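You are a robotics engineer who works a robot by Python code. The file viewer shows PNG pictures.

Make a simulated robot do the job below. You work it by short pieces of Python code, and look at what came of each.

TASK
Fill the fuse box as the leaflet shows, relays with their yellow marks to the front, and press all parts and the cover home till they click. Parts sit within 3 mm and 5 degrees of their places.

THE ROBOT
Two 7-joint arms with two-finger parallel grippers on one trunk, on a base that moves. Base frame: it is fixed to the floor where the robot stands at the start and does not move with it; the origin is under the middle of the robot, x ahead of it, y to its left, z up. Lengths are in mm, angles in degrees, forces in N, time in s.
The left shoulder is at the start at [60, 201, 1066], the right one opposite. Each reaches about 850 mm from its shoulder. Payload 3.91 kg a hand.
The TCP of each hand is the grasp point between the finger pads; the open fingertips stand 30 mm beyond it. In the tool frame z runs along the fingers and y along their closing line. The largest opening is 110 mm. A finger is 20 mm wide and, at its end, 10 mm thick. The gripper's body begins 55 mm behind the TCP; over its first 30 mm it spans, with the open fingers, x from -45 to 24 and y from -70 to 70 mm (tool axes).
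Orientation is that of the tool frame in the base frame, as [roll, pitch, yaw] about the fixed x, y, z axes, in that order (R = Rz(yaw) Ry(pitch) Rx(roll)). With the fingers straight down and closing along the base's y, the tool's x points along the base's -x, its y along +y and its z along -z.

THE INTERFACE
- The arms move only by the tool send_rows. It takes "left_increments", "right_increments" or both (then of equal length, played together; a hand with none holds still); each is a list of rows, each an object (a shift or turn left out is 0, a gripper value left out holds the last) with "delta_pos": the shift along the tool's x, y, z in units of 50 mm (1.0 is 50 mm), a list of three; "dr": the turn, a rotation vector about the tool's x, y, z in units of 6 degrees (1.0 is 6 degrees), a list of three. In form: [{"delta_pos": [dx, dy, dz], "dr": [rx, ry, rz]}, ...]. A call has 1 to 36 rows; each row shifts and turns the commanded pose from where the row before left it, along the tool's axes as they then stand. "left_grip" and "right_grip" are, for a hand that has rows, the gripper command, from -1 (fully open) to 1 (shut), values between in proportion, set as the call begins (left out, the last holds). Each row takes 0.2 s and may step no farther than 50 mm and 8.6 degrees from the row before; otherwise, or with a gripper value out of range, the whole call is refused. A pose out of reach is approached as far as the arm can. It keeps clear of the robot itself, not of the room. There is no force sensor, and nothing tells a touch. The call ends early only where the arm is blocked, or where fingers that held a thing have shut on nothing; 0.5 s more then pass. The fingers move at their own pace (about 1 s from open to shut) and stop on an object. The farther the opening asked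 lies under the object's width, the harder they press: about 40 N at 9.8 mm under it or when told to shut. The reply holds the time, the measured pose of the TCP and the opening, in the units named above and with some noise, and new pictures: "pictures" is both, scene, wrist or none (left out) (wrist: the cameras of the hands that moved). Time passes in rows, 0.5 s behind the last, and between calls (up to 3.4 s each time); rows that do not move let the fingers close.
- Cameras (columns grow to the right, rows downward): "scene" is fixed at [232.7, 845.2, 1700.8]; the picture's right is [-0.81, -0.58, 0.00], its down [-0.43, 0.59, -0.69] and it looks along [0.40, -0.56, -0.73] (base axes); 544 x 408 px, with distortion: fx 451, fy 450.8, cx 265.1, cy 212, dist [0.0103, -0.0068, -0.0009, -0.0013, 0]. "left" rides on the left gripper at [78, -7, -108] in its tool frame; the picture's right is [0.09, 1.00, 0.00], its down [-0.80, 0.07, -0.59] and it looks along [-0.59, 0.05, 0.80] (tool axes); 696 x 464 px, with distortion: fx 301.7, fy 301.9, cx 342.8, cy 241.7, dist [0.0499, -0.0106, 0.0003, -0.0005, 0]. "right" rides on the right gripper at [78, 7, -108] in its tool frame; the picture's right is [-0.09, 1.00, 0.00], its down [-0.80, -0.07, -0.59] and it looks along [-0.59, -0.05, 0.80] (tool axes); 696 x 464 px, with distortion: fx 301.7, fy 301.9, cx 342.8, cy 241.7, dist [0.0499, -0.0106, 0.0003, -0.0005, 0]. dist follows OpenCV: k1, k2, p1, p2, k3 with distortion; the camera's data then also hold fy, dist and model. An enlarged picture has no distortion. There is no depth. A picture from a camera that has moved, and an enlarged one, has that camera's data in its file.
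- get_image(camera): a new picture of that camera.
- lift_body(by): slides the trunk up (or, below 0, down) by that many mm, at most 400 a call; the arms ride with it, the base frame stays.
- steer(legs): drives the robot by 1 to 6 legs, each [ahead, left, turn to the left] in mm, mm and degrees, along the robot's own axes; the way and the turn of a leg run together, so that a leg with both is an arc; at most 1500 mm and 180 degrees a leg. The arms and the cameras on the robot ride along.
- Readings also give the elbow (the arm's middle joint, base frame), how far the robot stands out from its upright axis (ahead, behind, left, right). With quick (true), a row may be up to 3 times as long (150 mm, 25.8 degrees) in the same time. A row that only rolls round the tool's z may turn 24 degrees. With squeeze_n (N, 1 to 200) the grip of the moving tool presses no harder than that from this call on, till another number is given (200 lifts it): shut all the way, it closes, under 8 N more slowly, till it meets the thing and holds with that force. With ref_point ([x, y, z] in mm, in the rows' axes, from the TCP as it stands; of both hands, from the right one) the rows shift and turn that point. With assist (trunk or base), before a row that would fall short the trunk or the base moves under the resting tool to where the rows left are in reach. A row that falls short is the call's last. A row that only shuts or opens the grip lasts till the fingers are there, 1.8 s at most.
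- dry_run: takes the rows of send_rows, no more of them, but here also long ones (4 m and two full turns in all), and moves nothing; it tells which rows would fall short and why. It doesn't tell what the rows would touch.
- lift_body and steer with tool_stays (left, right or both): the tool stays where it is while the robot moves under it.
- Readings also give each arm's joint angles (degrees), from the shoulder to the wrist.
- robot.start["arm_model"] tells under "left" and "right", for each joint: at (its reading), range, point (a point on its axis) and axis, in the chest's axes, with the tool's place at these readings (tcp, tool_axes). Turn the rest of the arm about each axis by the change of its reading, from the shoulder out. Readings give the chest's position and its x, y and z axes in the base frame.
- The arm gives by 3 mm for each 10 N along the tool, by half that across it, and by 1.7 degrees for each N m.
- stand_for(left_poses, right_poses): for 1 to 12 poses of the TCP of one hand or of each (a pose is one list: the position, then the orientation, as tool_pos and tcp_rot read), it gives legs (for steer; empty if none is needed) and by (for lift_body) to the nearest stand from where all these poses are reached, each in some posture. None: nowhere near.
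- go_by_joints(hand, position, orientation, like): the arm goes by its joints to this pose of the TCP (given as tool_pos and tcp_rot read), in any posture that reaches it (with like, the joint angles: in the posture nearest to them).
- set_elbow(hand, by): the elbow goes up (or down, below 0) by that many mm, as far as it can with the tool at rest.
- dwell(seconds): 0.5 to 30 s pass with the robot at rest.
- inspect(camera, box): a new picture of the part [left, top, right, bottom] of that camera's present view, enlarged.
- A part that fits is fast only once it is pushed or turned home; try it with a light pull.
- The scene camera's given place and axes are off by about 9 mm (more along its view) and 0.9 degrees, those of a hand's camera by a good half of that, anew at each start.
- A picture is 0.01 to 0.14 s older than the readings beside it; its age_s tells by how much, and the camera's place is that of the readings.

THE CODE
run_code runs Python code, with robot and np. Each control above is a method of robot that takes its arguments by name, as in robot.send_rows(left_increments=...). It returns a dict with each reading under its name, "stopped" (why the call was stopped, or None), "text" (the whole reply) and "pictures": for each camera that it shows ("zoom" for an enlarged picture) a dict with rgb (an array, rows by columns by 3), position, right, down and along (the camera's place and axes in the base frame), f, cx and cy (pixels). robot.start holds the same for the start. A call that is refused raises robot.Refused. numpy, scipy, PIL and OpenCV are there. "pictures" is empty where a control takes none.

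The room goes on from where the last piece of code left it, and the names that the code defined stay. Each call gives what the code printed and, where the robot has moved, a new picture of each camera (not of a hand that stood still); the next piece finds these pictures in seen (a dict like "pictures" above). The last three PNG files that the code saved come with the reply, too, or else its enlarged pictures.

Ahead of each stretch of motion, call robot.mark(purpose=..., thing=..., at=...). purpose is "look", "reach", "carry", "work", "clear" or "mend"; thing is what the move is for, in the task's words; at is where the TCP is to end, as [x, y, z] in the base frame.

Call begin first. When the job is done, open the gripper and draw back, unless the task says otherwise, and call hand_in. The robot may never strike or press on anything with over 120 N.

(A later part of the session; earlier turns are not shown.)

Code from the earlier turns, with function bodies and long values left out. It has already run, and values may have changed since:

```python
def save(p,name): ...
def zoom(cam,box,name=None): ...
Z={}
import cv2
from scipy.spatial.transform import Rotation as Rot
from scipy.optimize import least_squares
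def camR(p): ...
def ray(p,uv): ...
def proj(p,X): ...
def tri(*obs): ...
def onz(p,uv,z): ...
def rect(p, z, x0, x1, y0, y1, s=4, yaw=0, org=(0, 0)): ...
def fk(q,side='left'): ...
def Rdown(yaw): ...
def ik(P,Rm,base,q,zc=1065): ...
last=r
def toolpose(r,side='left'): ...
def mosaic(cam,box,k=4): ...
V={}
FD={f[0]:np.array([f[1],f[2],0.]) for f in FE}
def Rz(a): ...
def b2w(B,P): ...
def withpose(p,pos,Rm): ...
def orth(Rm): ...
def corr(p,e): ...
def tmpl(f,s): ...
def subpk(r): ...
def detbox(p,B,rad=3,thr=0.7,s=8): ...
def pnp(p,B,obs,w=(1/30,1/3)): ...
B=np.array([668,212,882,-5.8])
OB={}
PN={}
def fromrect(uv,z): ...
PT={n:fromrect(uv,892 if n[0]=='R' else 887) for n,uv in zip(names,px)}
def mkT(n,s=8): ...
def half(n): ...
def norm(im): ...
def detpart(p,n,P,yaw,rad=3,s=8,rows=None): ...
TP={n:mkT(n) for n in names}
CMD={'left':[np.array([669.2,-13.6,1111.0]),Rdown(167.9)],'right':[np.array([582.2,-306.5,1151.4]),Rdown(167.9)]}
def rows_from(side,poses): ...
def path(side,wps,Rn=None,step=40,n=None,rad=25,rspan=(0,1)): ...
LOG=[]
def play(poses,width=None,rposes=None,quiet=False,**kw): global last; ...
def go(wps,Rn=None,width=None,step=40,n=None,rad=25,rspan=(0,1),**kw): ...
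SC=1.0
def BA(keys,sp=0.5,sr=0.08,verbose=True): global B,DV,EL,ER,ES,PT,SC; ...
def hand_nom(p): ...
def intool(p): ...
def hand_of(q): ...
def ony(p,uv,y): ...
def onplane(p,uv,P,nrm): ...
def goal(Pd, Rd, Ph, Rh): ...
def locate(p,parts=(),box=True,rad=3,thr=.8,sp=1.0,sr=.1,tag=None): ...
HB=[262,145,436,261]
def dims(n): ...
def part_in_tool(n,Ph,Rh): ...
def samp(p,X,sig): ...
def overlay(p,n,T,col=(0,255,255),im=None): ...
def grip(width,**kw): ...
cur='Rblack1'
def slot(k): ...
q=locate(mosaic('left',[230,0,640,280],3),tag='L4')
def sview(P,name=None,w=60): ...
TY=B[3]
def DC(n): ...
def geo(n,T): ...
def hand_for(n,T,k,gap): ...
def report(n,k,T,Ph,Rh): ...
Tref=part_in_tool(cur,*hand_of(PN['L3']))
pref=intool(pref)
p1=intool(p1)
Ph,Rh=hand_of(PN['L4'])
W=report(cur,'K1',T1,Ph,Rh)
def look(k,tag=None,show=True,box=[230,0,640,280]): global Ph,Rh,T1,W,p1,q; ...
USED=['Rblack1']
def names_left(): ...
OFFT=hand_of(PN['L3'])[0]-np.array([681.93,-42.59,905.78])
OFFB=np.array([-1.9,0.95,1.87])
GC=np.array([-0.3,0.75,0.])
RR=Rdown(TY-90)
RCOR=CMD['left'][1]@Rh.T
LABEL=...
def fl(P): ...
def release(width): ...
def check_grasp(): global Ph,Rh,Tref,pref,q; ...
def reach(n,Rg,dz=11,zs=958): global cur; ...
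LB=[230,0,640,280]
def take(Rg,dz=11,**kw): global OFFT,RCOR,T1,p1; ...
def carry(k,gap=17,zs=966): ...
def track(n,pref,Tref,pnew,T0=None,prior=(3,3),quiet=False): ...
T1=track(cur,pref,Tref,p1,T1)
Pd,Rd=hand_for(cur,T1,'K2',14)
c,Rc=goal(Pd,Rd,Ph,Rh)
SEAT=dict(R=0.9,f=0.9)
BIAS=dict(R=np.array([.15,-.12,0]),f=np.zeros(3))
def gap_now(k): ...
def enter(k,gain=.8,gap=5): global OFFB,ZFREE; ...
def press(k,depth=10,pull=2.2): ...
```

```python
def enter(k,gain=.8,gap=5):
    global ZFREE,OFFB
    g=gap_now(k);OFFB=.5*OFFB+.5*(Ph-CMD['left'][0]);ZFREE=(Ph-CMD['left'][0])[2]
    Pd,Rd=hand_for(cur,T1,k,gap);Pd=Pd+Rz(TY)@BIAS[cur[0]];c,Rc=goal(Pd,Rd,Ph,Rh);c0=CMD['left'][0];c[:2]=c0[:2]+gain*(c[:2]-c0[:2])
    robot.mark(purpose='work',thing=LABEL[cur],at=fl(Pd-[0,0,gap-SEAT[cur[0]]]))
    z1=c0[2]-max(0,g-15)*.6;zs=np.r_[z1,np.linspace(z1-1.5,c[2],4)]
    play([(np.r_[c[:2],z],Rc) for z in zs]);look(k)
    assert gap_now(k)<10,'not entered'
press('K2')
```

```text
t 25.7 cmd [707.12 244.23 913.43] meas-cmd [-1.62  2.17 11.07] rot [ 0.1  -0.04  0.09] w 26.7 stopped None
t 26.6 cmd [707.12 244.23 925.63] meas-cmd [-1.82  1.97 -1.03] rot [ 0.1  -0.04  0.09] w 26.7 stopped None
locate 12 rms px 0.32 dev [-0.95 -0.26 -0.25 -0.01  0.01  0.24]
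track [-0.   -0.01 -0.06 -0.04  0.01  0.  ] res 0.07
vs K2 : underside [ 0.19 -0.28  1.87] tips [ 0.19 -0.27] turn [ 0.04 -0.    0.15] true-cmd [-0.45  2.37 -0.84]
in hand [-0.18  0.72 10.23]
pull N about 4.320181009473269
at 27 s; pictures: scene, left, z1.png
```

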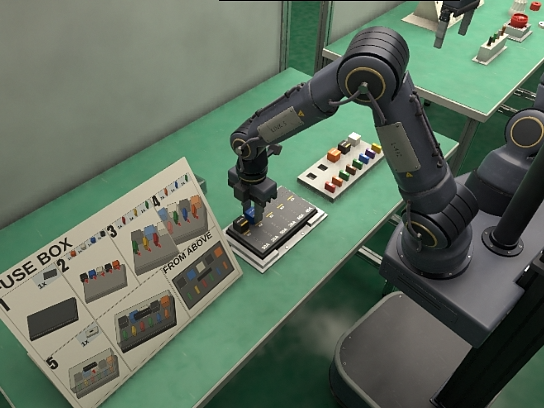

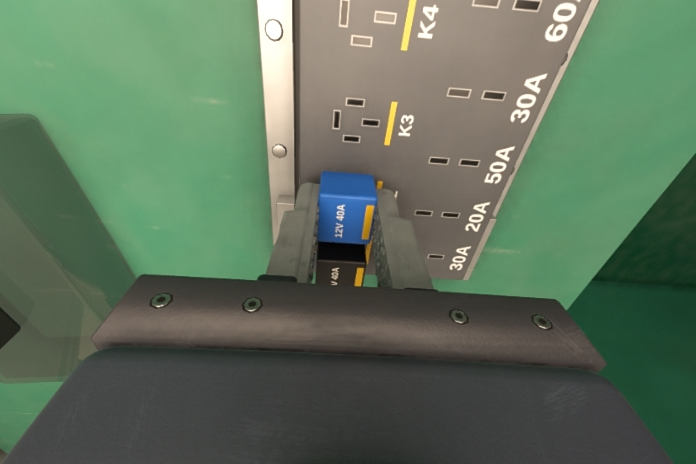

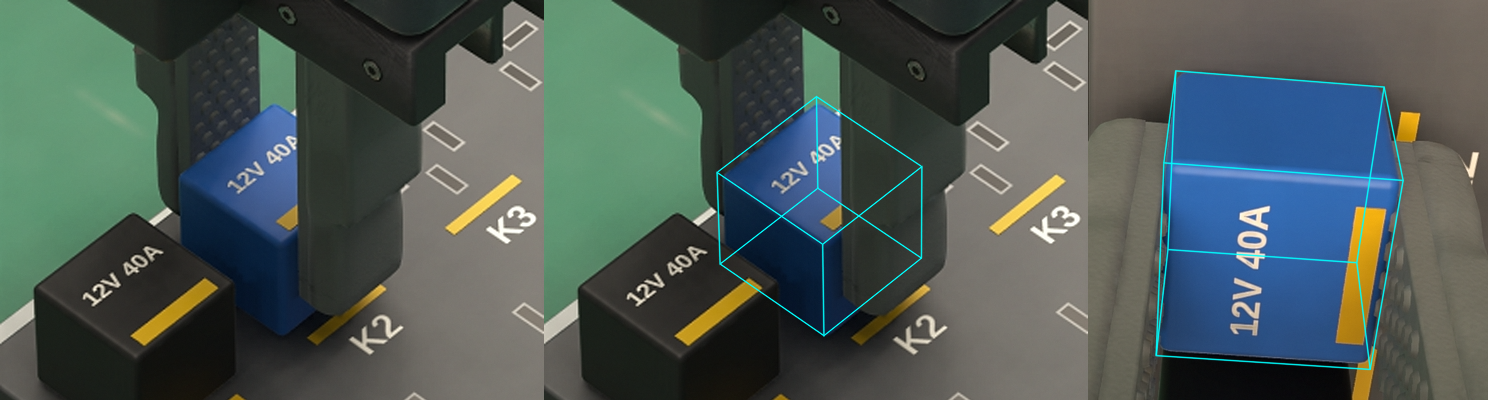

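```python
def scene_box(show=None):
    sv=corr(mosaic('scene',[222,180,322,270],6),ES);ob=detbox(sv,B,thr=.6)
    ks=[k for k in ob if k in OB['S0']]
    d={k:(onz(sv,ob[k],B[2])-onz(PN['S0'],OB['S0'][k],B[2]))@Rz(TY) for k in ks}
    if show: save(sv,show)
    return sv,d
sv,d=scene_box('z1.png')
print({k:v[:2].round(2).tolist() for k,v in d.items()})
def det_masked(p,n,P,mask,rad=3,s=8):
    a,b=half(n);im=rect(p,P[2],-a-rad-1e-6,a+rad,-b-rad-1e-6,b+rad,s=s,yaw=TY,org=P[:2]).astype(np.float32);T=TP[n].astype(np.float32)
    i0,i1,j0,j1=[int(v*m) for v,m in zip(mask,(T.shape[0],T.shape[0],T.shape[1],T.shape[1]))];r_=2*rad*s
    hp=lambda v:v-cv2.GaussianBlur(v,(0,0),8)
    k=subpk(cv2.matchTemplate(hp(im)[i0:i1+r_,j0:j1+r_],hp(T)[i0:i1,j0:j1],cv2.TM_CCOEFF_NORMED))
    return proj(p,b2w(np.r_[P,TY],[-k[0]/s,-k[1]/s,0]))[0],np.array([-k[0]/s,-k[1]/s]),k[2]
for n,k in (('Rblack1','K1'),('Rblue','K2')):
    P=slot(k)+[0,0,26.9]-Rz(TY)@DC(n);u,dd,sc=det_masked(sv,n,P,(.15,.55,0,.65));print(n,dd,sc)
    if n=='Rblue':
        u2,dd,sc=det_masked(q,n,P,(.15,.55,0,.65));print(dd,sc,(tri((sv,u),(q,u2))[0]-P)@Rz(TY))
o,dr=ray(sv,u);print('apparent shift per mm up',(dr/-dr[2])@Rz(TY))
q2=locate(mosaic('left',LB,3),sp=5,sr=2);report(cur,'K2',T1,*hand_of(q2))
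for c,_,r in LOG[-12:]: print(r['clock'],c,np.array(r['left_tool_pos'])-c,r['chest position'],r['robot x, y, heading'])
```

```text
{'K1y': [0.06, -0.75], 'K3f': [0.33, -0.88], 'K3r': [0.5, -1.11], 'K3y': [0.18, -0.83], 'K4f': [0.45, -1.06], 'K4l': [0.52, -1.13], 'K4r': [0.42, -0.99], 'K4y': [0.32, -1.0], 'K5b': [0.54, -1.11], 'K5f': [0.33, -0.91], 'K5l': [0.41, -0.99], 'K5r': [0.46, -1.03], 'K5y': [0.26, -0.88], 'F1b': [-0.14, -0.64], 'F1f': [-0.27, -0.48], 'F2b': [-0.11, -0.56], 'F2f': [-0.25, -0.45], 'F3b': [-0.09, -0.57], 'F3f': [-0.23, -0.44], 'F4b': [-0.09, -0.55], 'F4f': [-0.23, -0.41], 'F5b': [0.07, -0.69], 'F5f': [-0.19, -0.36], 'F6b': [0.09, -0.67], 'F6f': [-0.04, -0.5]}
Rblack1 [ 0.24 -1.1 ] 0.9653873443603516
Rblue [ 0.54 -1.19] 0.9303967356681824
[0.12 0.32] 0.8846293091773987 [ 0.05 -0.44  1.  ]
apparent shift per mm up [ 0.67 -0.69 -1.  ]
locate 12 rms px 0.25 dev [-2.   -0.55  0.34  0.04  0.36  0.43]
vs K2 : underside [ 0.17 -0.2   1.46] tips [ 0.09 -0.21] turn [-0.05  0.37  0.2 ] true-cmd [-0.22  2.49 -1.25]
13.2 [712.66 286.16 921.16] [-2.36 -0.26  4.64] [225.2, -40.4, 1065.3] [224.1, -40.2, -12.1]
14.0 [712.66 286.16 914.16] [-2.96 -0.26 10.64] [224.7, -40.3, 1064.9] [224.1, -40.2, -12.1]
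14.6 [712.66 286.16 910.16] [-2.86 -0.16 14.64] [222.9, -42.4, 1065.6] [224.1, -40.2, -12.1]
15.5 [712.66 286.16 924.16] [-2.96 -0.16  0.64] [226.1, -39.5, 1065.1] [224.2, -40.2, -12.1]
16.3 [712.66 286.16 924.16] [-1.26  0.94  0.84] [225.9, -39.6, 1065.5] [224.1, -40.2, -12.1]
19.6 [687.81   6.34 907.32] [-1.41  0.36  2.48] [226.2, -40.1, 1066.2] [224.1, -40.2, -12.1]
20.7 [686.28   6.28 906.01] [0.22 1.72 3.19] [226.3, -40.2, 1066.2] [224.1, -40.2, -12.1]
23.0 [708.44 245.75 938.49] [0.26 2.65 1.41] [226.3, -39.6, 1066.2] [224.1, -40.2, -12.1]
23.7 [706.36 244.01 937.  ] [-0.56  1.39  0.7 ] [224.3, -39.8, 1065.6] [224.1, -40.2, -12.1]
24.8 [707.12 244.23 927.53] [-0.32  1.67  3.97] [224.1, -39.9, 1065.8] [224.1, -40.2, -12.1]
25.7 [707.12 244.23 913.43] [-1.62  2.17 11.07] [224.9, -41.3, 1063.9] [224.1, -40.2, -12.1]
26.6 [707.12 244.23 925.63] [-1.82  1.97 -1.03] [226.0, -39.8, 1065.8] [224.2, -40.2, -12.1]
at 27 s; pictures: z1.png
```

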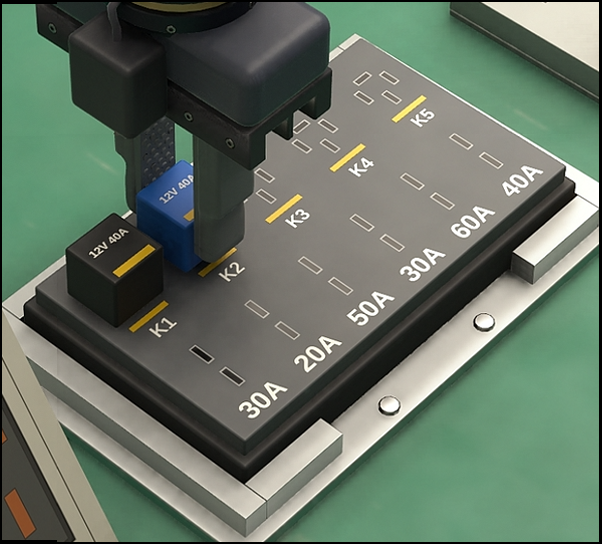

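```python
zn=923.43;c0,Rc=CMD['left']
play([(np.r_[c0[:2],z],Rc) for z in (zn-3,zn-8,zn-12.5)]);look('K2')
sv,d=scene_box()
print({k:v[:2].round(2).tolist() for k,v in d.items() if k in('K1y','K3f','K5b','F1f','F6f')})
for n,k in (('Rblack1','K1'),('Rblue','K2')):
    P=slot(k)+[0,0,26.9]-Rz(TY)@DC(n);u,dd,sc=det_masked(sv,n,P,(.15,.55,0,.65));print(n,dd,sc)
```

```text
t 27.6 cmd [707.12 244.23 910.93] meas-cmd [-0.52  1.67 13.57] rot [ 0.1  -0.04  0.09] w 26.7 stopped None
locate 12 rms px 0.30 dev [-0.97 -0.21  0.37  0.04 -0.03 -0.13]
track [ 0.    0.   -0.01 -0.04  0.    0.01] res 0.07
vs K2 : underside [ 0.1  -0.18  1.06] tips [ 0.12 -0.14] turn [ 0.18 -0.12  0.32] true-cmd [-0.62  2.41 13.05]
in hand [-0.18  0.72 10.21]
{'K1y': [-0.6, -0.12], 'K3f': [-0.45, -0.15], 'K5b': [-0.39, -0.26], 'F1f': [-0.51, -0.14], 'F6f': [-0.31, -0.32]}
Rblack1 [-0.33 -0.19] 0.9537047147750854
Rblue [-0.47 -0.3 ] 0.9308707118034363
at 28 s; pictures: scene, z1.png
```

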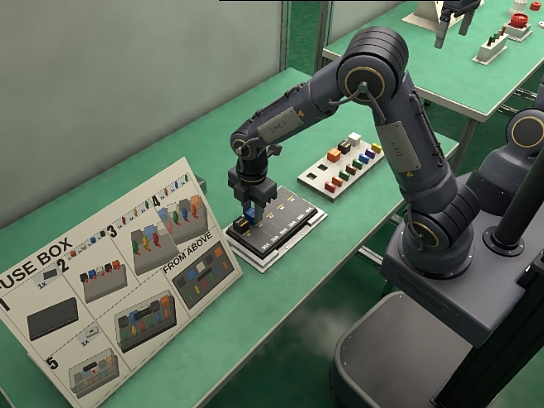

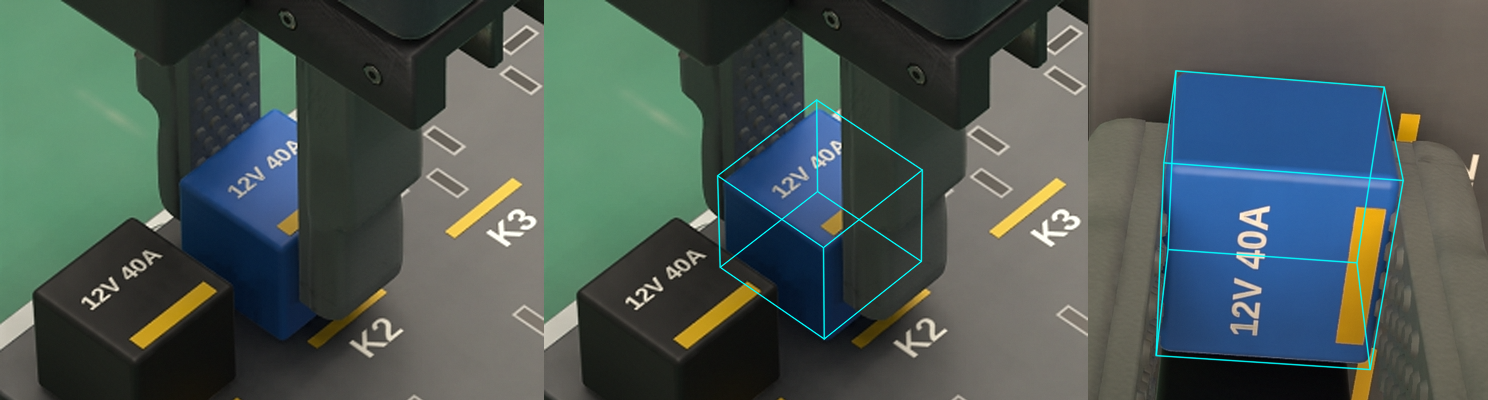

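```python
B0=B.copy()
def update_box():
    global B
    sv=corr(mosaic('scene',[222,180,322,270],6),ES);ob=detbox(sv,B,thr=.65);ks=[k for k in ob if k in OB['S0']]
    if len(ks)<6: print('few',len(ks));return sv
    X=np.array([b2w(B0,FD[k]*SC)[0]+onz(sv,ob[k],B0[2])-onz(PN['S0'],OB['S0'][k],B0[2]) for k in ks]);F=np.array([FD[k]*SC for k in ks])
    s=least_squares(lambda x:(b2w(np.array([x[0],x[1],B0[2],x[2]]),F)-X).ravel()/.05,B[[0,1,3]],loss='cauchy')
    B=np.array([s.x[0],s.x[1],B0[2],s.x[2]]);print('box moved',B-B0,len(ks));return sv
update_box()
play([(np.r_[c0[:2],z],Rc) for z in (zn-5,zn+.3)])
release(44)
OFFT=np.array([-.6,2.2,1.2]);RCOR=CMD['left'][1]@Rh.T
reach('Rwhite',RR);print(last['left_joint angles'])
```

```text
box moved [-0.48 -0.14  0.    0.04] 24
t 28.4 cmd [707.12 244.23 923.73] meas-cmd [-0.52  1.57  0.87] rot [ 0.1  -0.04  0.09] w 26.7 stopped None
t 29.4 cmd [707.12 244.23 923.73] meas-cmd [-2.02  0.67  1.67] rot [0.11 0.06 0.09] w 43.7 stopped None
t 32.6 cmd [ 665.23 -192.19  906.97] meas-cmd [0.37 0.99 2.13] rot [0.21 0.06 0.46] w 43.7 stopped None
locate 1 rms px 0.02 dev [ 0.48  1.56 -0.23 -0.03  0.02  0.01]
['f100'] part in tool [-0.94  1.6  10.77] hand [179.95  -0.06 -95.51] true-cmd [0.2  1.5  0.97]
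[-41.8, 55.6, -14.0, 85.0, -6.6, 51.4, 133.7]
at 33 s; pictures: scene, left, z1.png
```

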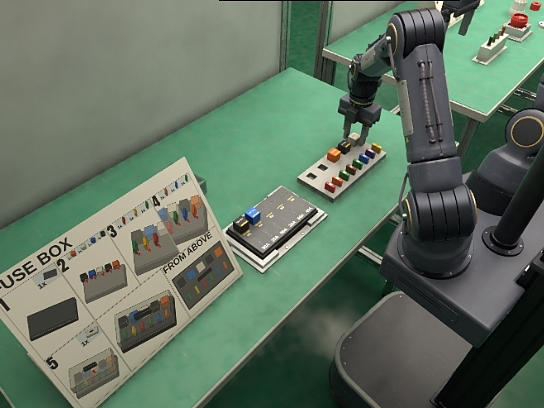

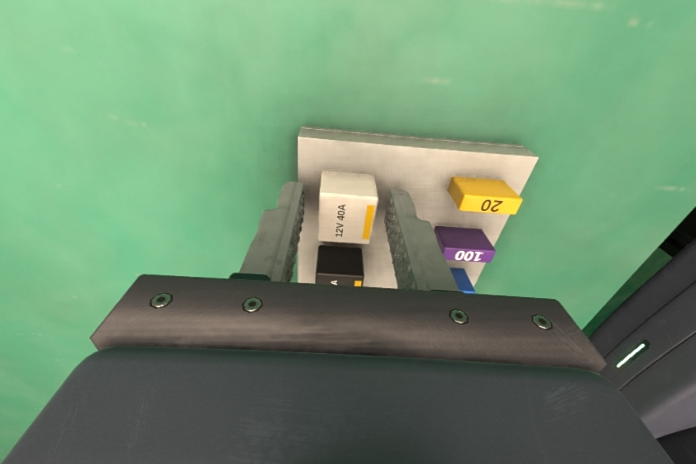

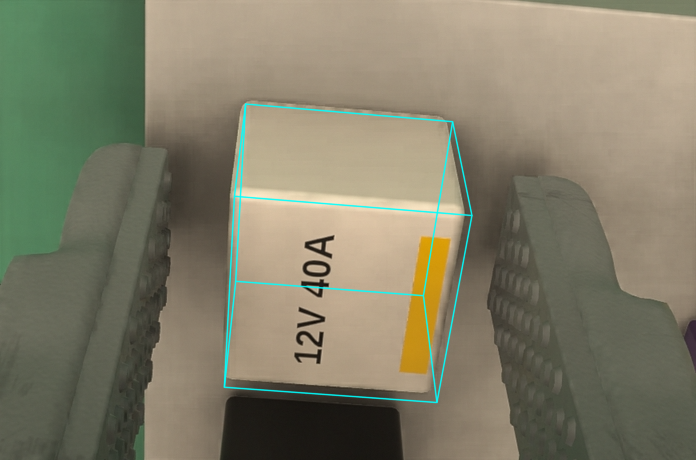

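```python
def track(n,pref,Tref,pnew,T0=None,prior=(3,3),quiet=False,edge=False):
    a,b,h=dims(n);ma,mb=(1.3,1.8) if n[0]=='R' else (2,.7)
    xs,ys=np.meshgrid(np.arange(-a+ma,a-ma+.01,.15),np.arange(-b+mb,b-mb+.01,.15));M=np.stack([xs.ravel(),ys.ravel(),0*xs.ravel()],1)
    if T0 is None: T0=Tref
    e=np.zeros(6);pref=dict(pref);pnew=dict(pnew)
    def T(e): return T0[0]+e[:3],Rot.from_rotvec(np.radians(e[3:])).as_matrix()@T0[1]
    def hp(v,s):
        v=v.reshape(xs.shape+(3,));v=v-cv2.GaussianBlur(v,(0,0),s);v=v/np.sqrt(cv2.GaussianBlur((v**2).mean(2),(0,0),12)+.3*(v**2).mean())[...,None];return v.ravel()
    if edge:
        for p in (pref,pnew):
            g=cv2.GaussianBlur(np.asarray(p['rgb']).astype(np.float32),(0,0),p['f']/1300);m=np.sqrt((np.gradient(g,axis=0)**2+np.gradient(g,axis=1)**2).sum(2));p['rgb']=np.repeat(m[...,None],3,2)
    for sig,pw,s_ in ((6,30,25),(3,10,12),(1.2,1,4)):
        ref=hp(samp(pref,M@Tref[1].T+Tref[0],sig*pref['f']/1200),s_)
        def f(e):
            t=T(e);return np.r_[hp(samp(pnew,M@t[1].T+t[0],sig*pnew['f']/1200),s_)-ref,np.repeat(np.r_[pw*e[:3]/prior[0],pw*e[3:]/prior[1]]/10,100)]
        def J(e):
            f0=f(e);return np.stack([(f(e+np.eye(6)[i]*.02)-f0)/.02 for i in range(6)],1)
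        s=least_squares(f,e,jac=J,max_nfev=20,loss='soft_l1',f_scale=.3);e=s.x
    if not quiet: print('track',e,'res %.2f'%np.sqrt(np.mean(s.fun**2)))
    return T(e)
RELREF=(intool(V['L3']),part_in_tool('Rblack1',*hand_of(PN['L3'])))
Tw=track(cur,*RELREF,pref,Tref,edge=True,prior=(3,.03));print(geo(cur,Tw)[0])
save(np.hstack([overlay(pref,cur,geo(cur,Tw)),overlay(p1,'Rblue',geo('Rblue',T1))]),'z1.png')
def seated(items):
    sv=update_box()
    for n,k in items:
        P=slot(k)+[0,0,dims(n)[2]+SEAT[n[0]]]-Rz(TY)@DC(n)
        try: u,dd,sc=det_masked(sv,n,P,(.02,.98,0,1));print(k,n,'apparent offset',dd,'height %.2f'%((dd[0]-dd[1])/1.36),'score %.2f'%sc)
        except Exception as e: print(k,n,'not found')
    return sv
DONE=[('Rblack1','K1'),('Rblue','K2')];save(seated(DONE),'z2.png')
```

```text
track [ 0.39 -0.54  0.14  0.04  0.05 -0.01] res 0.32
[-0.55  1.07 10.91]
box moved [-0.51 -0.23  0.    0.03] 28
K1 Rblack1 apparent offset [ 0.18 -0.01] height 0.14 score 0.96
K2 Rblue apparent offset [ 0.03 -0.15] height 0.13 score 0.93
at 33 s; pictures: z1.png, z2.png
```

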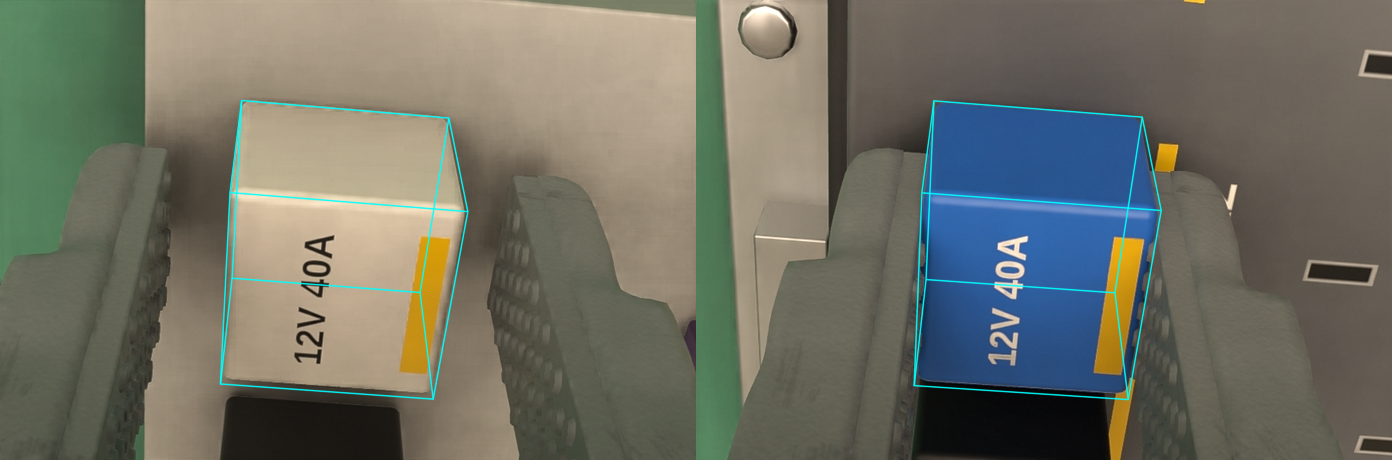

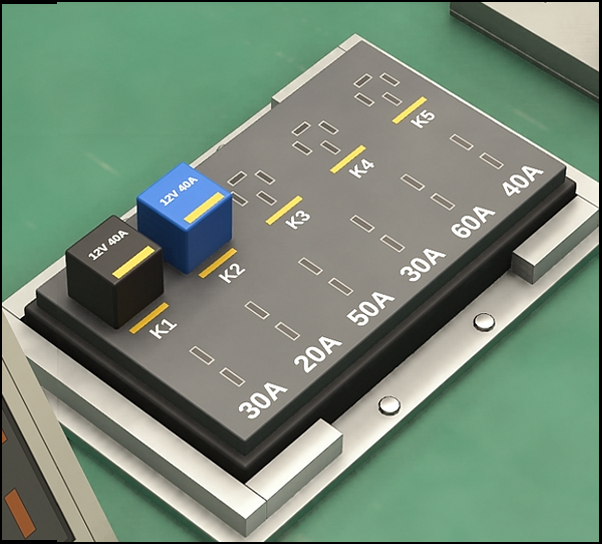

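```python
Tref=Tw;Ph=PT[cur]-Rh@Tref[0]
def soft(pl):
    (a,Ra),(b,Rb)=pl[-2:];return pl[:-1]+[(a+.8*(b-a),Rb),(b,Rb)]
def carry(k,gap=19,zs=960):
    Pd,Rd=hand_for(cur,T1,k,gap);c=Pd-OFFB;c0=CMD['left'][0]
    robot.mark(purpose='carry',thing=LABEL[cur],at=fl(Pd-[0,0,gap-1]))
    play(soft(path('left',[[c0[0],c0[1],zs-8],[c[0],c[1],zs],c],RCOR@Rd,step=42,rad=22,rspan=(.2,.8))))
    look(k,tag='P_'+cur)
take(RR);carry('K3')
```

```text
t 33.7 cmd [ 664.93 -191.92  907.06] meas-cmd [0.07 0.62 1.84] rot [ 0.03 -0.07  0.22] w 26.8 stopped None
track [ 0.2   0.    0.46 -0.17  0.09  0.04] res 0.22
in hand [-0.1   0.75 11.47]
t 37.0 cmd [703.11 205.3  942.  ] meas-cmd [0.99 2.   2.6 ] rot [-0.13  0.12  0.04] w 26.8 stopped None
locate 14 rms px 0.25 dev [ 0.2   0.39 -0.68 -0.09  0.   -0.05]
track [-0.04  0.01  0.05 -0.01 -0.04  0.  ] res 0.21
vs K3 : underside [ 0.84  0.95 18.49] tips [0.81 0.9 ] turn [-0.25  0.16 -0.42] true-cmd [-0.22  2.7   0.7 ]
in hand [-0.14  0.76 11.52]
at 37 s; pictures: scene, left, z1.png
```

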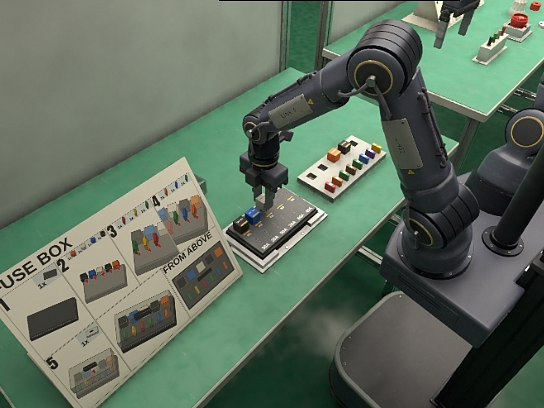

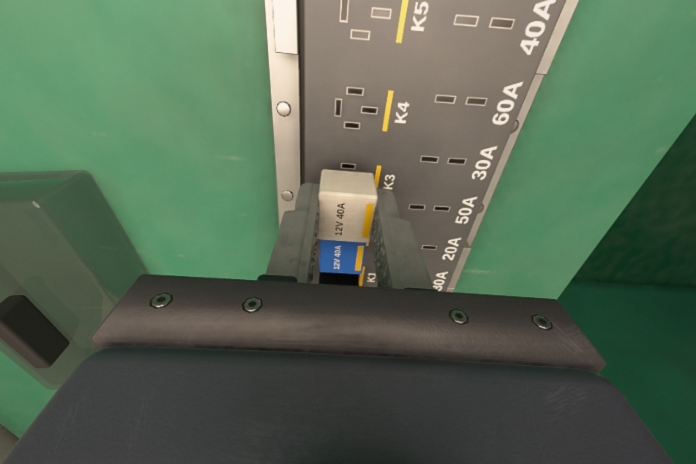

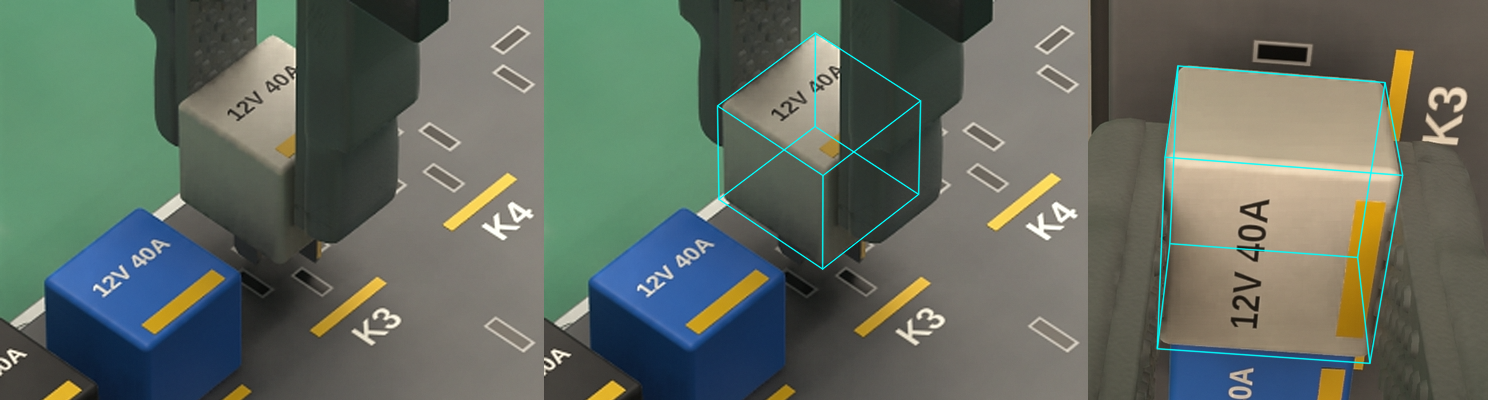

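```python
def stereo(k,reg=None,apply=True,s=8,rad=2.5):
    global T1,Tref,W
    if reg is None: reg=(0,8,-3,11) if cur[0]=='R' else (-7,7,-3.6,3.6)
    pw=withpose(p1,q['position'],camR(q));sv=sview(slot(k)+[0,0,35],w=60);P=Ph+Rh@T1[0];yaw=B[3]
    hp=lambda v:(lambda g:g-cv2.GaussianBlur(g,(0,0),8))(cv2.GaussianBlur(v.astype(np.float32),(0,0),1.5))
    a=hp(rect(pw,P[2],reg[0]-rad,reg[1]+rad,reg[2]-rad,reg[3]+rad,s=s,yaw=yaw,org=P[:2]));b=hp(rect(sv,P[2],reg[0]-rad,reg[1]+rad,reg[2]-rad,reg[3]+rad,s=s,yaw=yaw,org=P[:2]));m=int(rad*s)
    kk=subpk(cv2.matchTemplate(b,a[m:-m,m:-m],cv2.TM_CCOEFF_NORMED))
    if kk is None: print('stereo failed');return
    us=proj(sv,b2w(np.r_[P,yaw],[-kk[0]/s,-kk[1]/s,0]))[0];uw=proj(pw,P)[0];X,res=tri((sv,us),(pw,uw));o,d=ray(pw,uw);dd=(X-P)@d
    print('stereo: along ray %.2f, miss %.2f, score %.2f'%(dd,res.sum(),kk[2]))
    if apply and kk[2]>.6 and res.sum()<.5:
        sh=Rh.T@d*dd;T1=(T1[0]+sh,T1[1]);Tref=(Tref[0]+sh,Tref[1]);W=report(cur,k,T1,Ph,Rh)
stereo('K3')
```

```text
stereo: along ray -0.82, miss 0.05, score 0.97
vs K3 : underside [ 0.89  0.51 19.17] tips [0.85 0.46] turn [-0.25  0.16 -0.42] true-cmd [-0.22  2.7   0.7 ]
at 37 s; pictures: 215_zoom.png
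```

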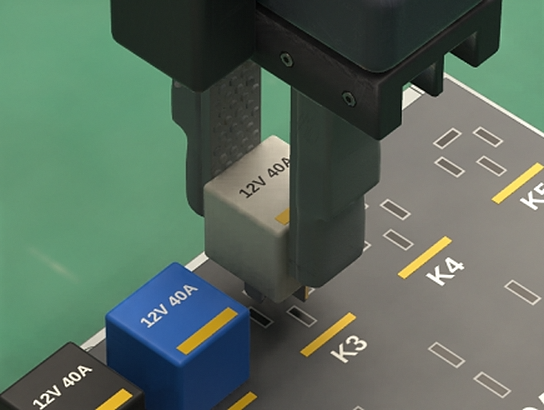

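```python
def press(k,depth=12):
    global ZN
    c0,Rc=CMD['left'];ZN=Ph[2]-(gap_now(k)-SEAT[cur[0]])-ZFREE
    play([(np.r_[c0[:2],c0[2]+(ZN-depth-c0[2])*u],Rc) for u in(.3,.6,.85,1)]);look(k)
    print('press N about %.0f'%(((Ph-CMD['left'][0])[2]-ZFREE)/.3))
    assert gap_now(k)<SEAT[cur[0]]+.45,'not home'
def tug(k,pull=1.2):
    c0,Rc=CMD['left'];play([(np.r_[c0[:2],z],Rc) for z in (ZN-4,ZN+pull)]);look(k)
    print('pull N about %.0f'%((ZFREE-(Ph-CMD['left'][0])[2])/.3))
    assert gap_now(k)<SEAT[cur[0]]+.8,'came loose'
    DONE.append((cur,k))
enter('K3');press('K3');tug('K3')
```

```text
t 38.2 cmd [702.37 204.75 927.83] meas-cmd [-0.47  2.05  3.67] rot [ 0.08 -0.25  0.23] w 26.8 stopped None
locate 14 rms px 0.29 dev [ 0.29  0.62  1.15 -0.09 -0.01 -0.09]
track [-0.02  0.    0.03  0.04 -0.03  0.  ] res 0.21
vs K3 : underside [-0.02 -0.07  7.32] tips [0.05 0.01] turn [ 0.42 -0.37  0.11] true-cmd [-0.81  2.37  3.05]
in hand [ 0.28  0.72 10.86]
t 39.2 cmd [702.37 204.75 911.76] meas-cmd [-0.37  2.15 13.74] rot [-0.02 -0.24  0.33] w 26.8 stopped None
locate 14 rms px 0.29 dev [-0.11 -0.83  0.39 -0.08 -0.02 -0.14]
track [ 0.   -0.01 -0.02 -0.01  0.01  0.01] res 0.21
vs K3 : underside [ 0.01 -0.03  0.95] tips [0.09 0.02] turn [ 0.25 -0.39  0.1 ] true-cmd [-0.79  2.52 12.74]
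in hand [ 0.29  0.71 10.84]
press N about 40
t 40.1 cmd [702.37 204.75 924.96] meas-cmd [-0.37  2.25  0.74] rot [-0.21 -0.12  0.13] w 26.8 stopped None
locate 14 rms px 0.27 dev [ 1.33  0.01  1.24 -0.04  0.   -0.04]
track [ 0.   -0.   -0.01  0.    0.    0.  ] res 0.21
vs K3 : underside [ 0.04 -0.02  1.06] tips [0.09 0.01] turn [ 0.15 -0.25  0.06] true-cmd [-0.66  2.58 -0.36]
in hand [ 0.29  0.71 10.83]
pull N about 4
at 40 s; pictures: scene, left, z1.png
```

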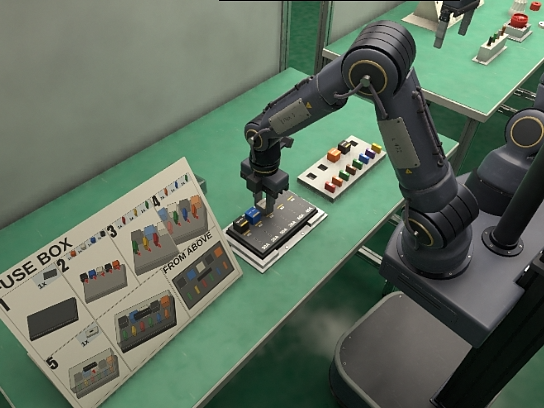

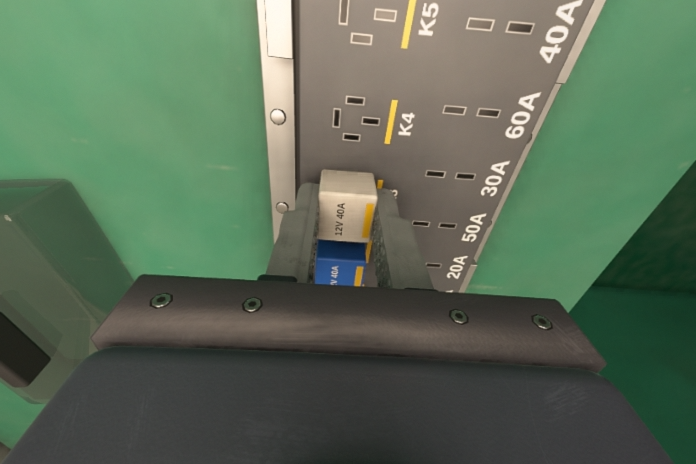

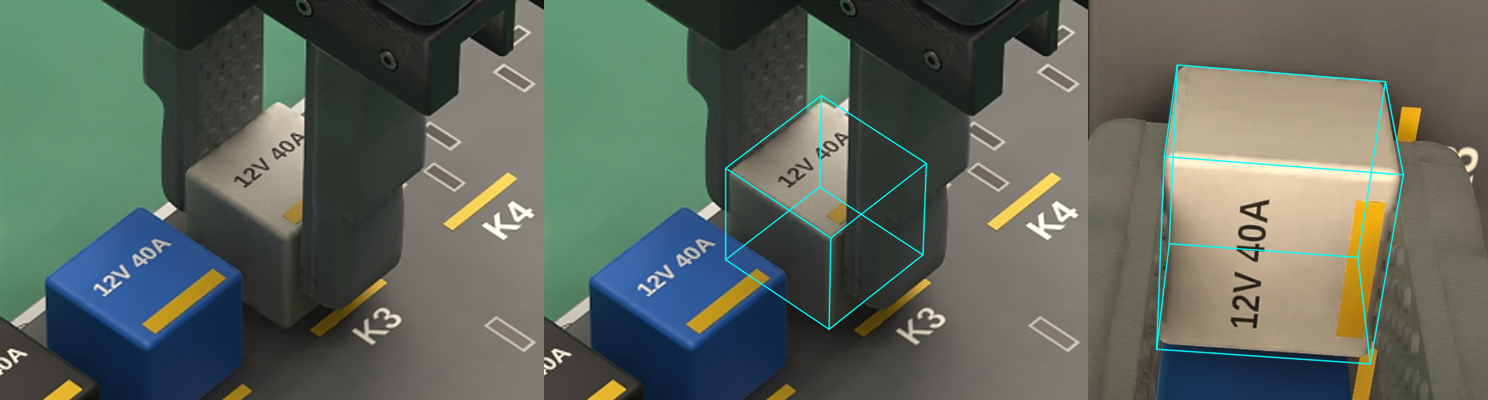

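```python
def reach(n,Rg,dz=11,zs=958,rspan=(0,1)):
    global cur
    cur=n;Pd=PT[n]+Rz(TY)@DC(n)+[0,0,dz]-Rg@GC;c=Pd-OFFT;c0=CMD['left'][0]
    robot.mark(purpose='reach',thing=LABEL[n],at=fl(Pd))
    play(soft(path('left',[[c0[0],c0[1],zs],[c[0],c[1],zs-8],c],RCOR@Rg,step=42,rad=20,rspan=rspan)))
    check_grasp()
def tray_check():
    sv=corr(mosaic('scene',[295,128,390,200],6),ES);out={}
    for n in names_left():
        d=detpart(sv,n,PT[n],TY)
        if d and d[1]>.85: out[n]=onz(sv,d[0],PT[n][2])-onz(PN['S0'],OB['S0'][n],PT[n][2])
    print('tray',{n:v[:2].round(1).tolist() for n,v in out.items()});return out
tray_check()
release(44);reach('Rblack2',RR);save(seated(DONE),'z2.png')
```

```text
tray {'Rorange': [0.0, -0.2], 'Rblack2': [-0.0, -0.1], 'f50': [-0.0, -0.0], 'f40': [-0.1, 0.0], 'f30a': [-0.1, 0.0], 'f70': [0.0, -0.2], 'f30b': [0.0, -0.2], 'f60': [-0.0, -0.2], 'f100': [-0.0, -0.3], 'f20': [-0.0, -0.3]}
t 40.8 cmd [702.37 204.75 924.96] meas-cmd [-1.47  1.05  1.44] rot [-0.11 -0.13  0.13] w 43.7 stopped None
t 43.6 cmd [ 670.33 -142.74  906.75] meas-cmd [-1.13 -0.06  1.65] rot [0.26 0.11 0.22] w 43.7 stopped None
locate 4 rms px 0.16 dev [ 1.17  0.74  0.18  0.01 -0.   -0.06]
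['Rblack2', 'f60', 'f100', 'f20'] part in tool [-0.75  0.47 11.47] hand [179.96   0.05 -96.35] true-cmd [-0.78  1.64  1.62]
box moved [-0.53 -0.43  0.    0.03] 24
K1 Rblack1 apparent offset [ 0.18 -0.02] height 0.15 score 0.96
K2 Rblue apparent offset [ 0.04 -0.15] height 0.14 score 0.93
K3 Rwhite apparent offset [-0.01  0.02] height -0.02 score 0.92
at 44 s; pictures: scene, left, z1.png, z2.png
```

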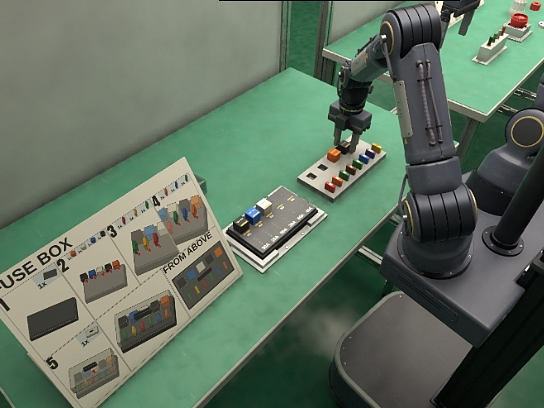

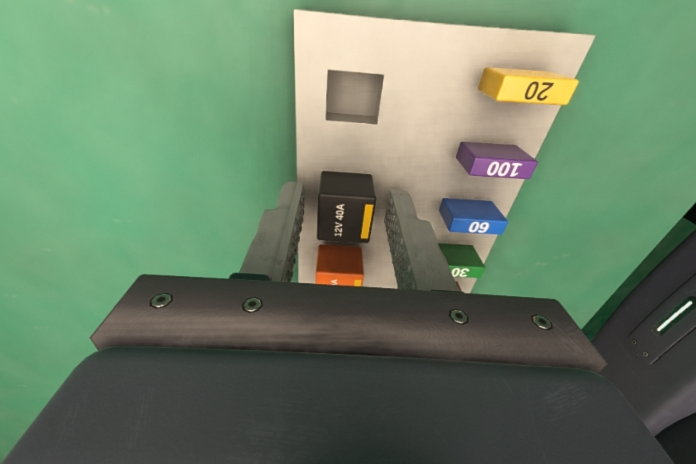

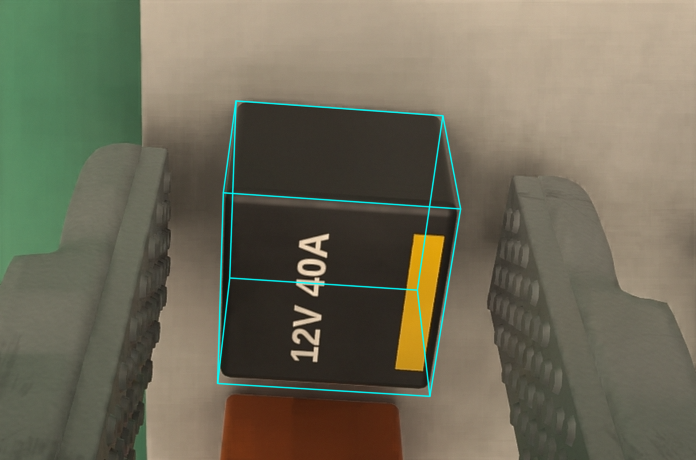

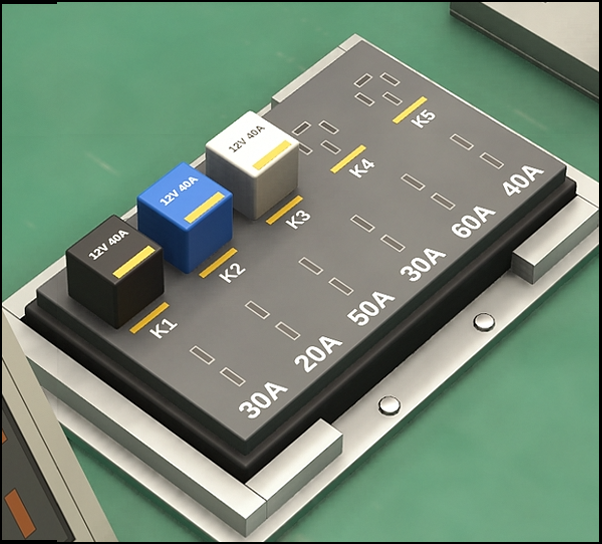

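```python
RCT=CMD['left'][1]@Rh.T
take(RR);RCOR=Rz(.2)@RCOR;carry('K4');stereo('K4');RCB=CMD['left'][1]@Rh.T
Z['cover_K4']=withpose(mosaic('left',[0,170,200,420],2),q['position'],camR(q))
```

```text
t 44.8 cmd [ 670.66 -142.31  906.28] meas-cmd [-1.26  0.41  2.52] rot [ 0.29 -0.06  0.15] w 26.7 stopped None
track [ 0.95 -0.07  0.07 -0.12 -0.45  0.26] res 0.06
in hand [ 0.66  0.68 11.07]
t 47.5 cmd [698.45 165.76 941.84] meas-cmd [0.05 1.94 1.46] rot [ 0.05  0.08 -0.05] w 26.7 stopped None
locate 11 rms px 0.26 dev [ 0.96  0.27  0.35 -0.02  0.   -0.02]
track [ 0.01 -0.   -0.02  0.04  0.01 -0.01] res 0.06
vs K4 : underside [-0.17 -0.71 18.69] tips [-0.2  -0.72] turn [-0.04  0.16  0.06] true-cmd [-0.87  1.55  0.6 ]
in hand [ 0.67  0.68 11.06]
stereo: along ray -0.14, miss 0.59, score 0.97
at 48 s; pictures: scene, left, z1.png
```

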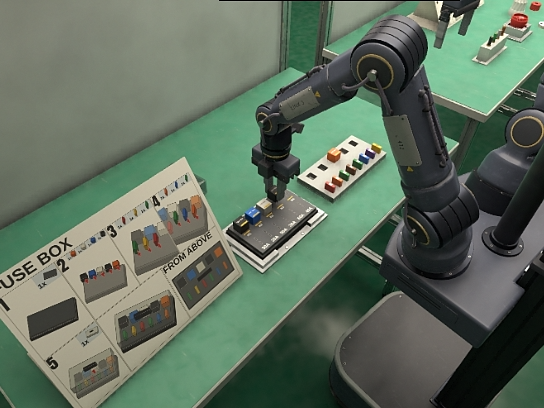

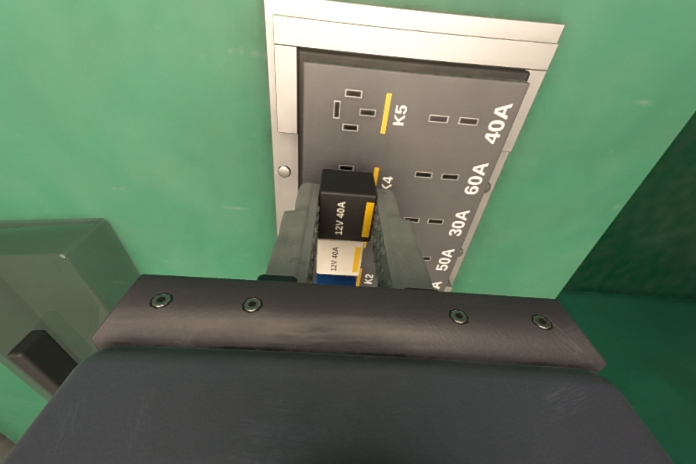

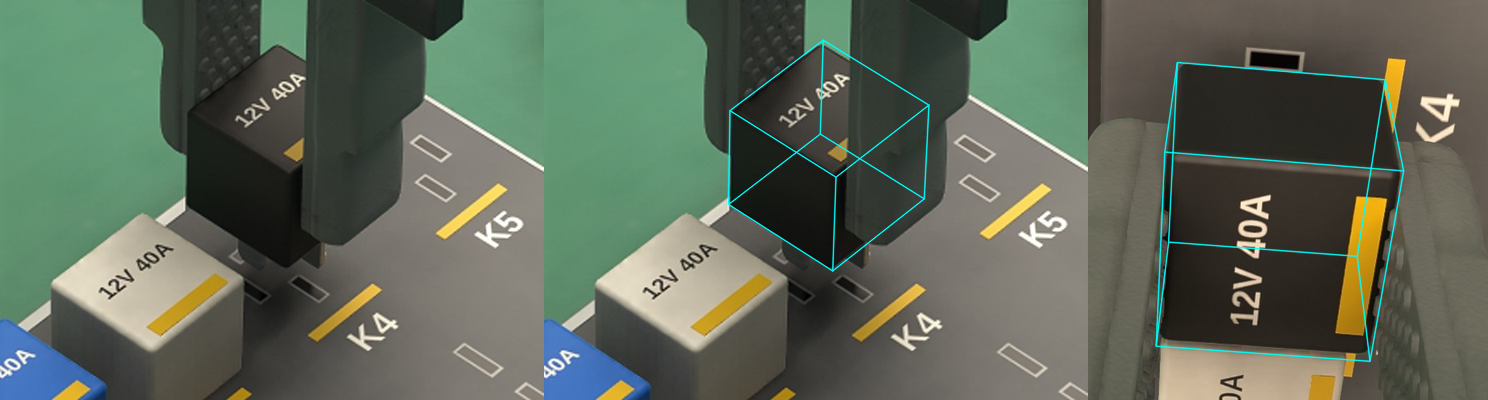

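```python
look('K4',show=False);stereo('K4')
r=robot.get_image(camera='scene');print(r['pictures']['scene']['age_s'],r['text']);r=robot.get_image(camera='left');print(r['pictures']['left']['age_s'])
save(np.zeros((8,8,3)),'z1.png')
```

```text
locate 11 rms px 0.25 dev [ 0.95  0.28  0.35 -0.02  0.   -0.02]
track [ 0.  0. -0.  0.  0.  0.] res 0.06
vs K4 : underside [-0.17 -0.71 18.69] tips [-0.2  -0.72] turn [-0.04  0.16  0.06] true-cmd [-0.87  1.56  0.6 ]
in hand [ 0.67  0.68 11.06]
stereo: along ray -0.15, miss 0.58, score 0.97
0.105 taken
0.033
at 48 s; pictures: z1.png
```

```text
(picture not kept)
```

```python
robot.dwell(seconds=0.6);look('K4',show=False);stereo('K4')
save(np.zeros((8,8,3)),'z1.png')
```

```text
locate 12 rms px 0.25 dev [ 0.95  0.24  0.29 -0.02  0.   -0.03]
track [ 0.01 -0.01 -0.02 -0.    0.01 -0.  ] res 0.06
vs K4 : underside [-0.26 -0.74 18.92] tips [-0.29 -0.76] turn [-0.07  0.15  0.09] true-cmd [-0.98  1.56  0.81]
in hand [ 0.68  0.67 11.03]
stereo: along ray 0.45, miss 0.13, score 0.98
vs K4 : underside [-0.29 -0.51 18.54] tips [-0.32 -0.52] turn [-0.07  0.15  0.09] true-cmd [-0.98  1.56  0.81]
at 48 s; pictures: scene, z1.png
```

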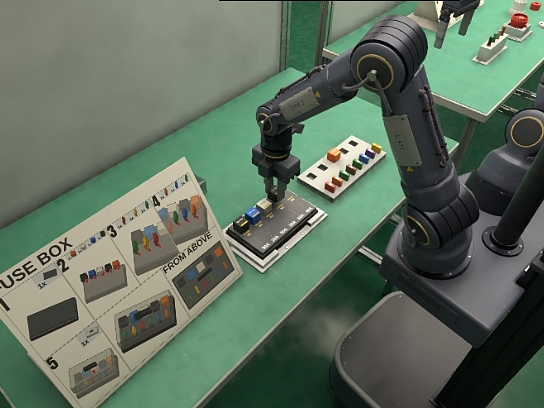

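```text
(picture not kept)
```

```python
BIAS['R']=np.array([.1,0,0])
enter('K4',gain=.9);press('K4');tug('K4')
```

```text
t 49.4 cmd [698.76 166.15 928.3 ] meas-cmd [0.84 0.25 3.2 ] rot [0.02 0.43 0.04] w 26.7 stopped None
locate 11 rms px 0.28 dev [ 1.16 -0.03  1.04 -0.03  0.02 -0.04]
track [ 0.    0.01  0.01  0.04 -0.01 -0.01] res 0.05
vs K4 : underside [0.11 0.19 7.22] tips [0.09 0.16] turn [-0.17  0.1   0.03] true-cmd [-0.82  1.89  3.03]
in hand [ 0.45  0.71 11.42]
t 50.4 cmd [698.76 166.15 912.2 ] meas-cmd [ 0.44  1.45 14.1 ] rot [0.28 0.11 0.14] w 26.7 stopped None
locate 11 rms px 0.30 dev [ 0.53  0.54  0.25 -0.01 -0.02  0.01]
track [ 0.01  0.   -0.02 -0.02  0.01 -0.01] res 0.05
vs K4 : underside [0.05 0.16 0.73] tips [0.05 0.19] turn [0.14 0.01 0.09] true-cmd [-0.97  1.68 12.62]
in hand [ 0.45  0.71 11.4 ]
press N about 39
t 51.3 cmd [698.76 166.15 925.4 ] meas-cmd [0.24 1.45 1.  ] rot [0.19 0.22 0.04] w 26.7 stopped None
locate 11 rms px 0.29 dev [ 0.24  0.5   0.36 -0.02 -0.   -0.04]
track [ 0.01 -0.01 -0.01  0.01  0.    0.  ] res 0.05
vs K4 : underside [0.06 0.15 0.8 ] tips [0.05 0.16] turn [0.04 0.08 0.07] true-cmd [-0.92  1.73 -0.52]
in hand [ 0.46  0.7  11.39]
pull N about 4
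at 51 s; pictures: scene, left, z1.png
```

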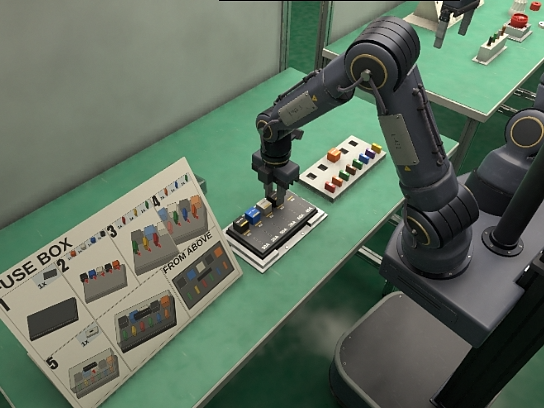

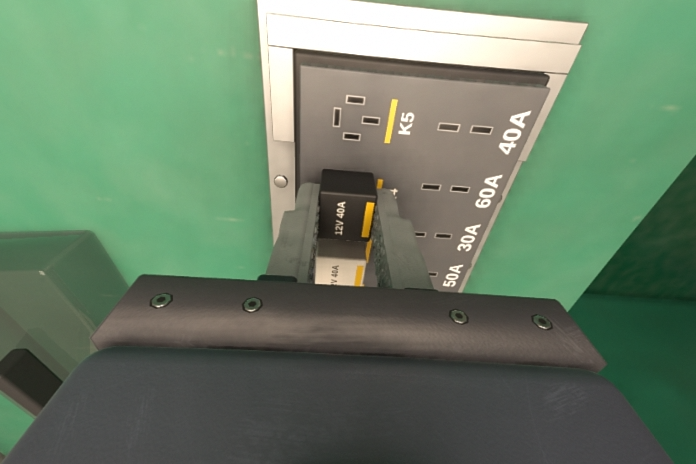

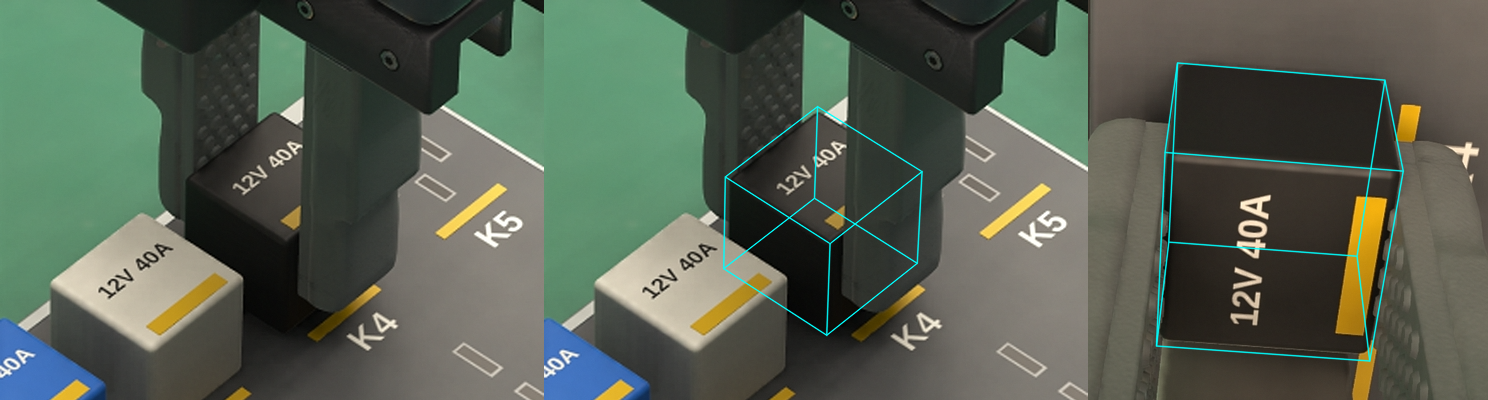

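```python
def soft(pl):
    (a,Ra),(b,Rb)=pl[-2:];return pl[:-1]+[(a+.7*(b-a),Rb),(a+.96*(b-a),Rb),(b,Rb)]
RCOR=RCT
release(44);reach('Rorange',RR);save(seated(DONE),'z2.png')
```

```text
t 52.0 cmd [698.76 166.15 925.4 ] meas-cmd [-0.66  0.75  2.1 ] rot [0.2  0.32 0.04] w 43.7 stopped None
t 54.6 cmd [675.75 -92.97 906.43] meas-cmd [-0.75 -1.53  1.77] rot [0.01 0.17 0.05] w 43.7 stopped None
locate 4 rms px 0.08 dev [ 0.6   0.58  0.14 -0.02  0.03 -0.01]
['f70', 'f30b', 'f60', 'f100'] part in tool [-1.77  0.48 11.22] hand [179.82  -0.16 -96.23] true-cmd [-1.    0.45  1.61]
box moved [-0.44 -0.32  0.    0.01] 20
K1 Rblack1 apparent offset [ 0.2  -0.09] height 0.21 score 0.96
K2 Rblue apparent offset [ 0.06 -0.2 ] height 0.19 score 0.93
K3 Rwhite apparent offset [-0.   -0.02] height 0.01 score 0.91
K4 Rblack2 apparent offset [ 0.11 -0.08] height 0.14 score 0.95
at 55 s; pictures: scene, left, z1.png, z2.png
```

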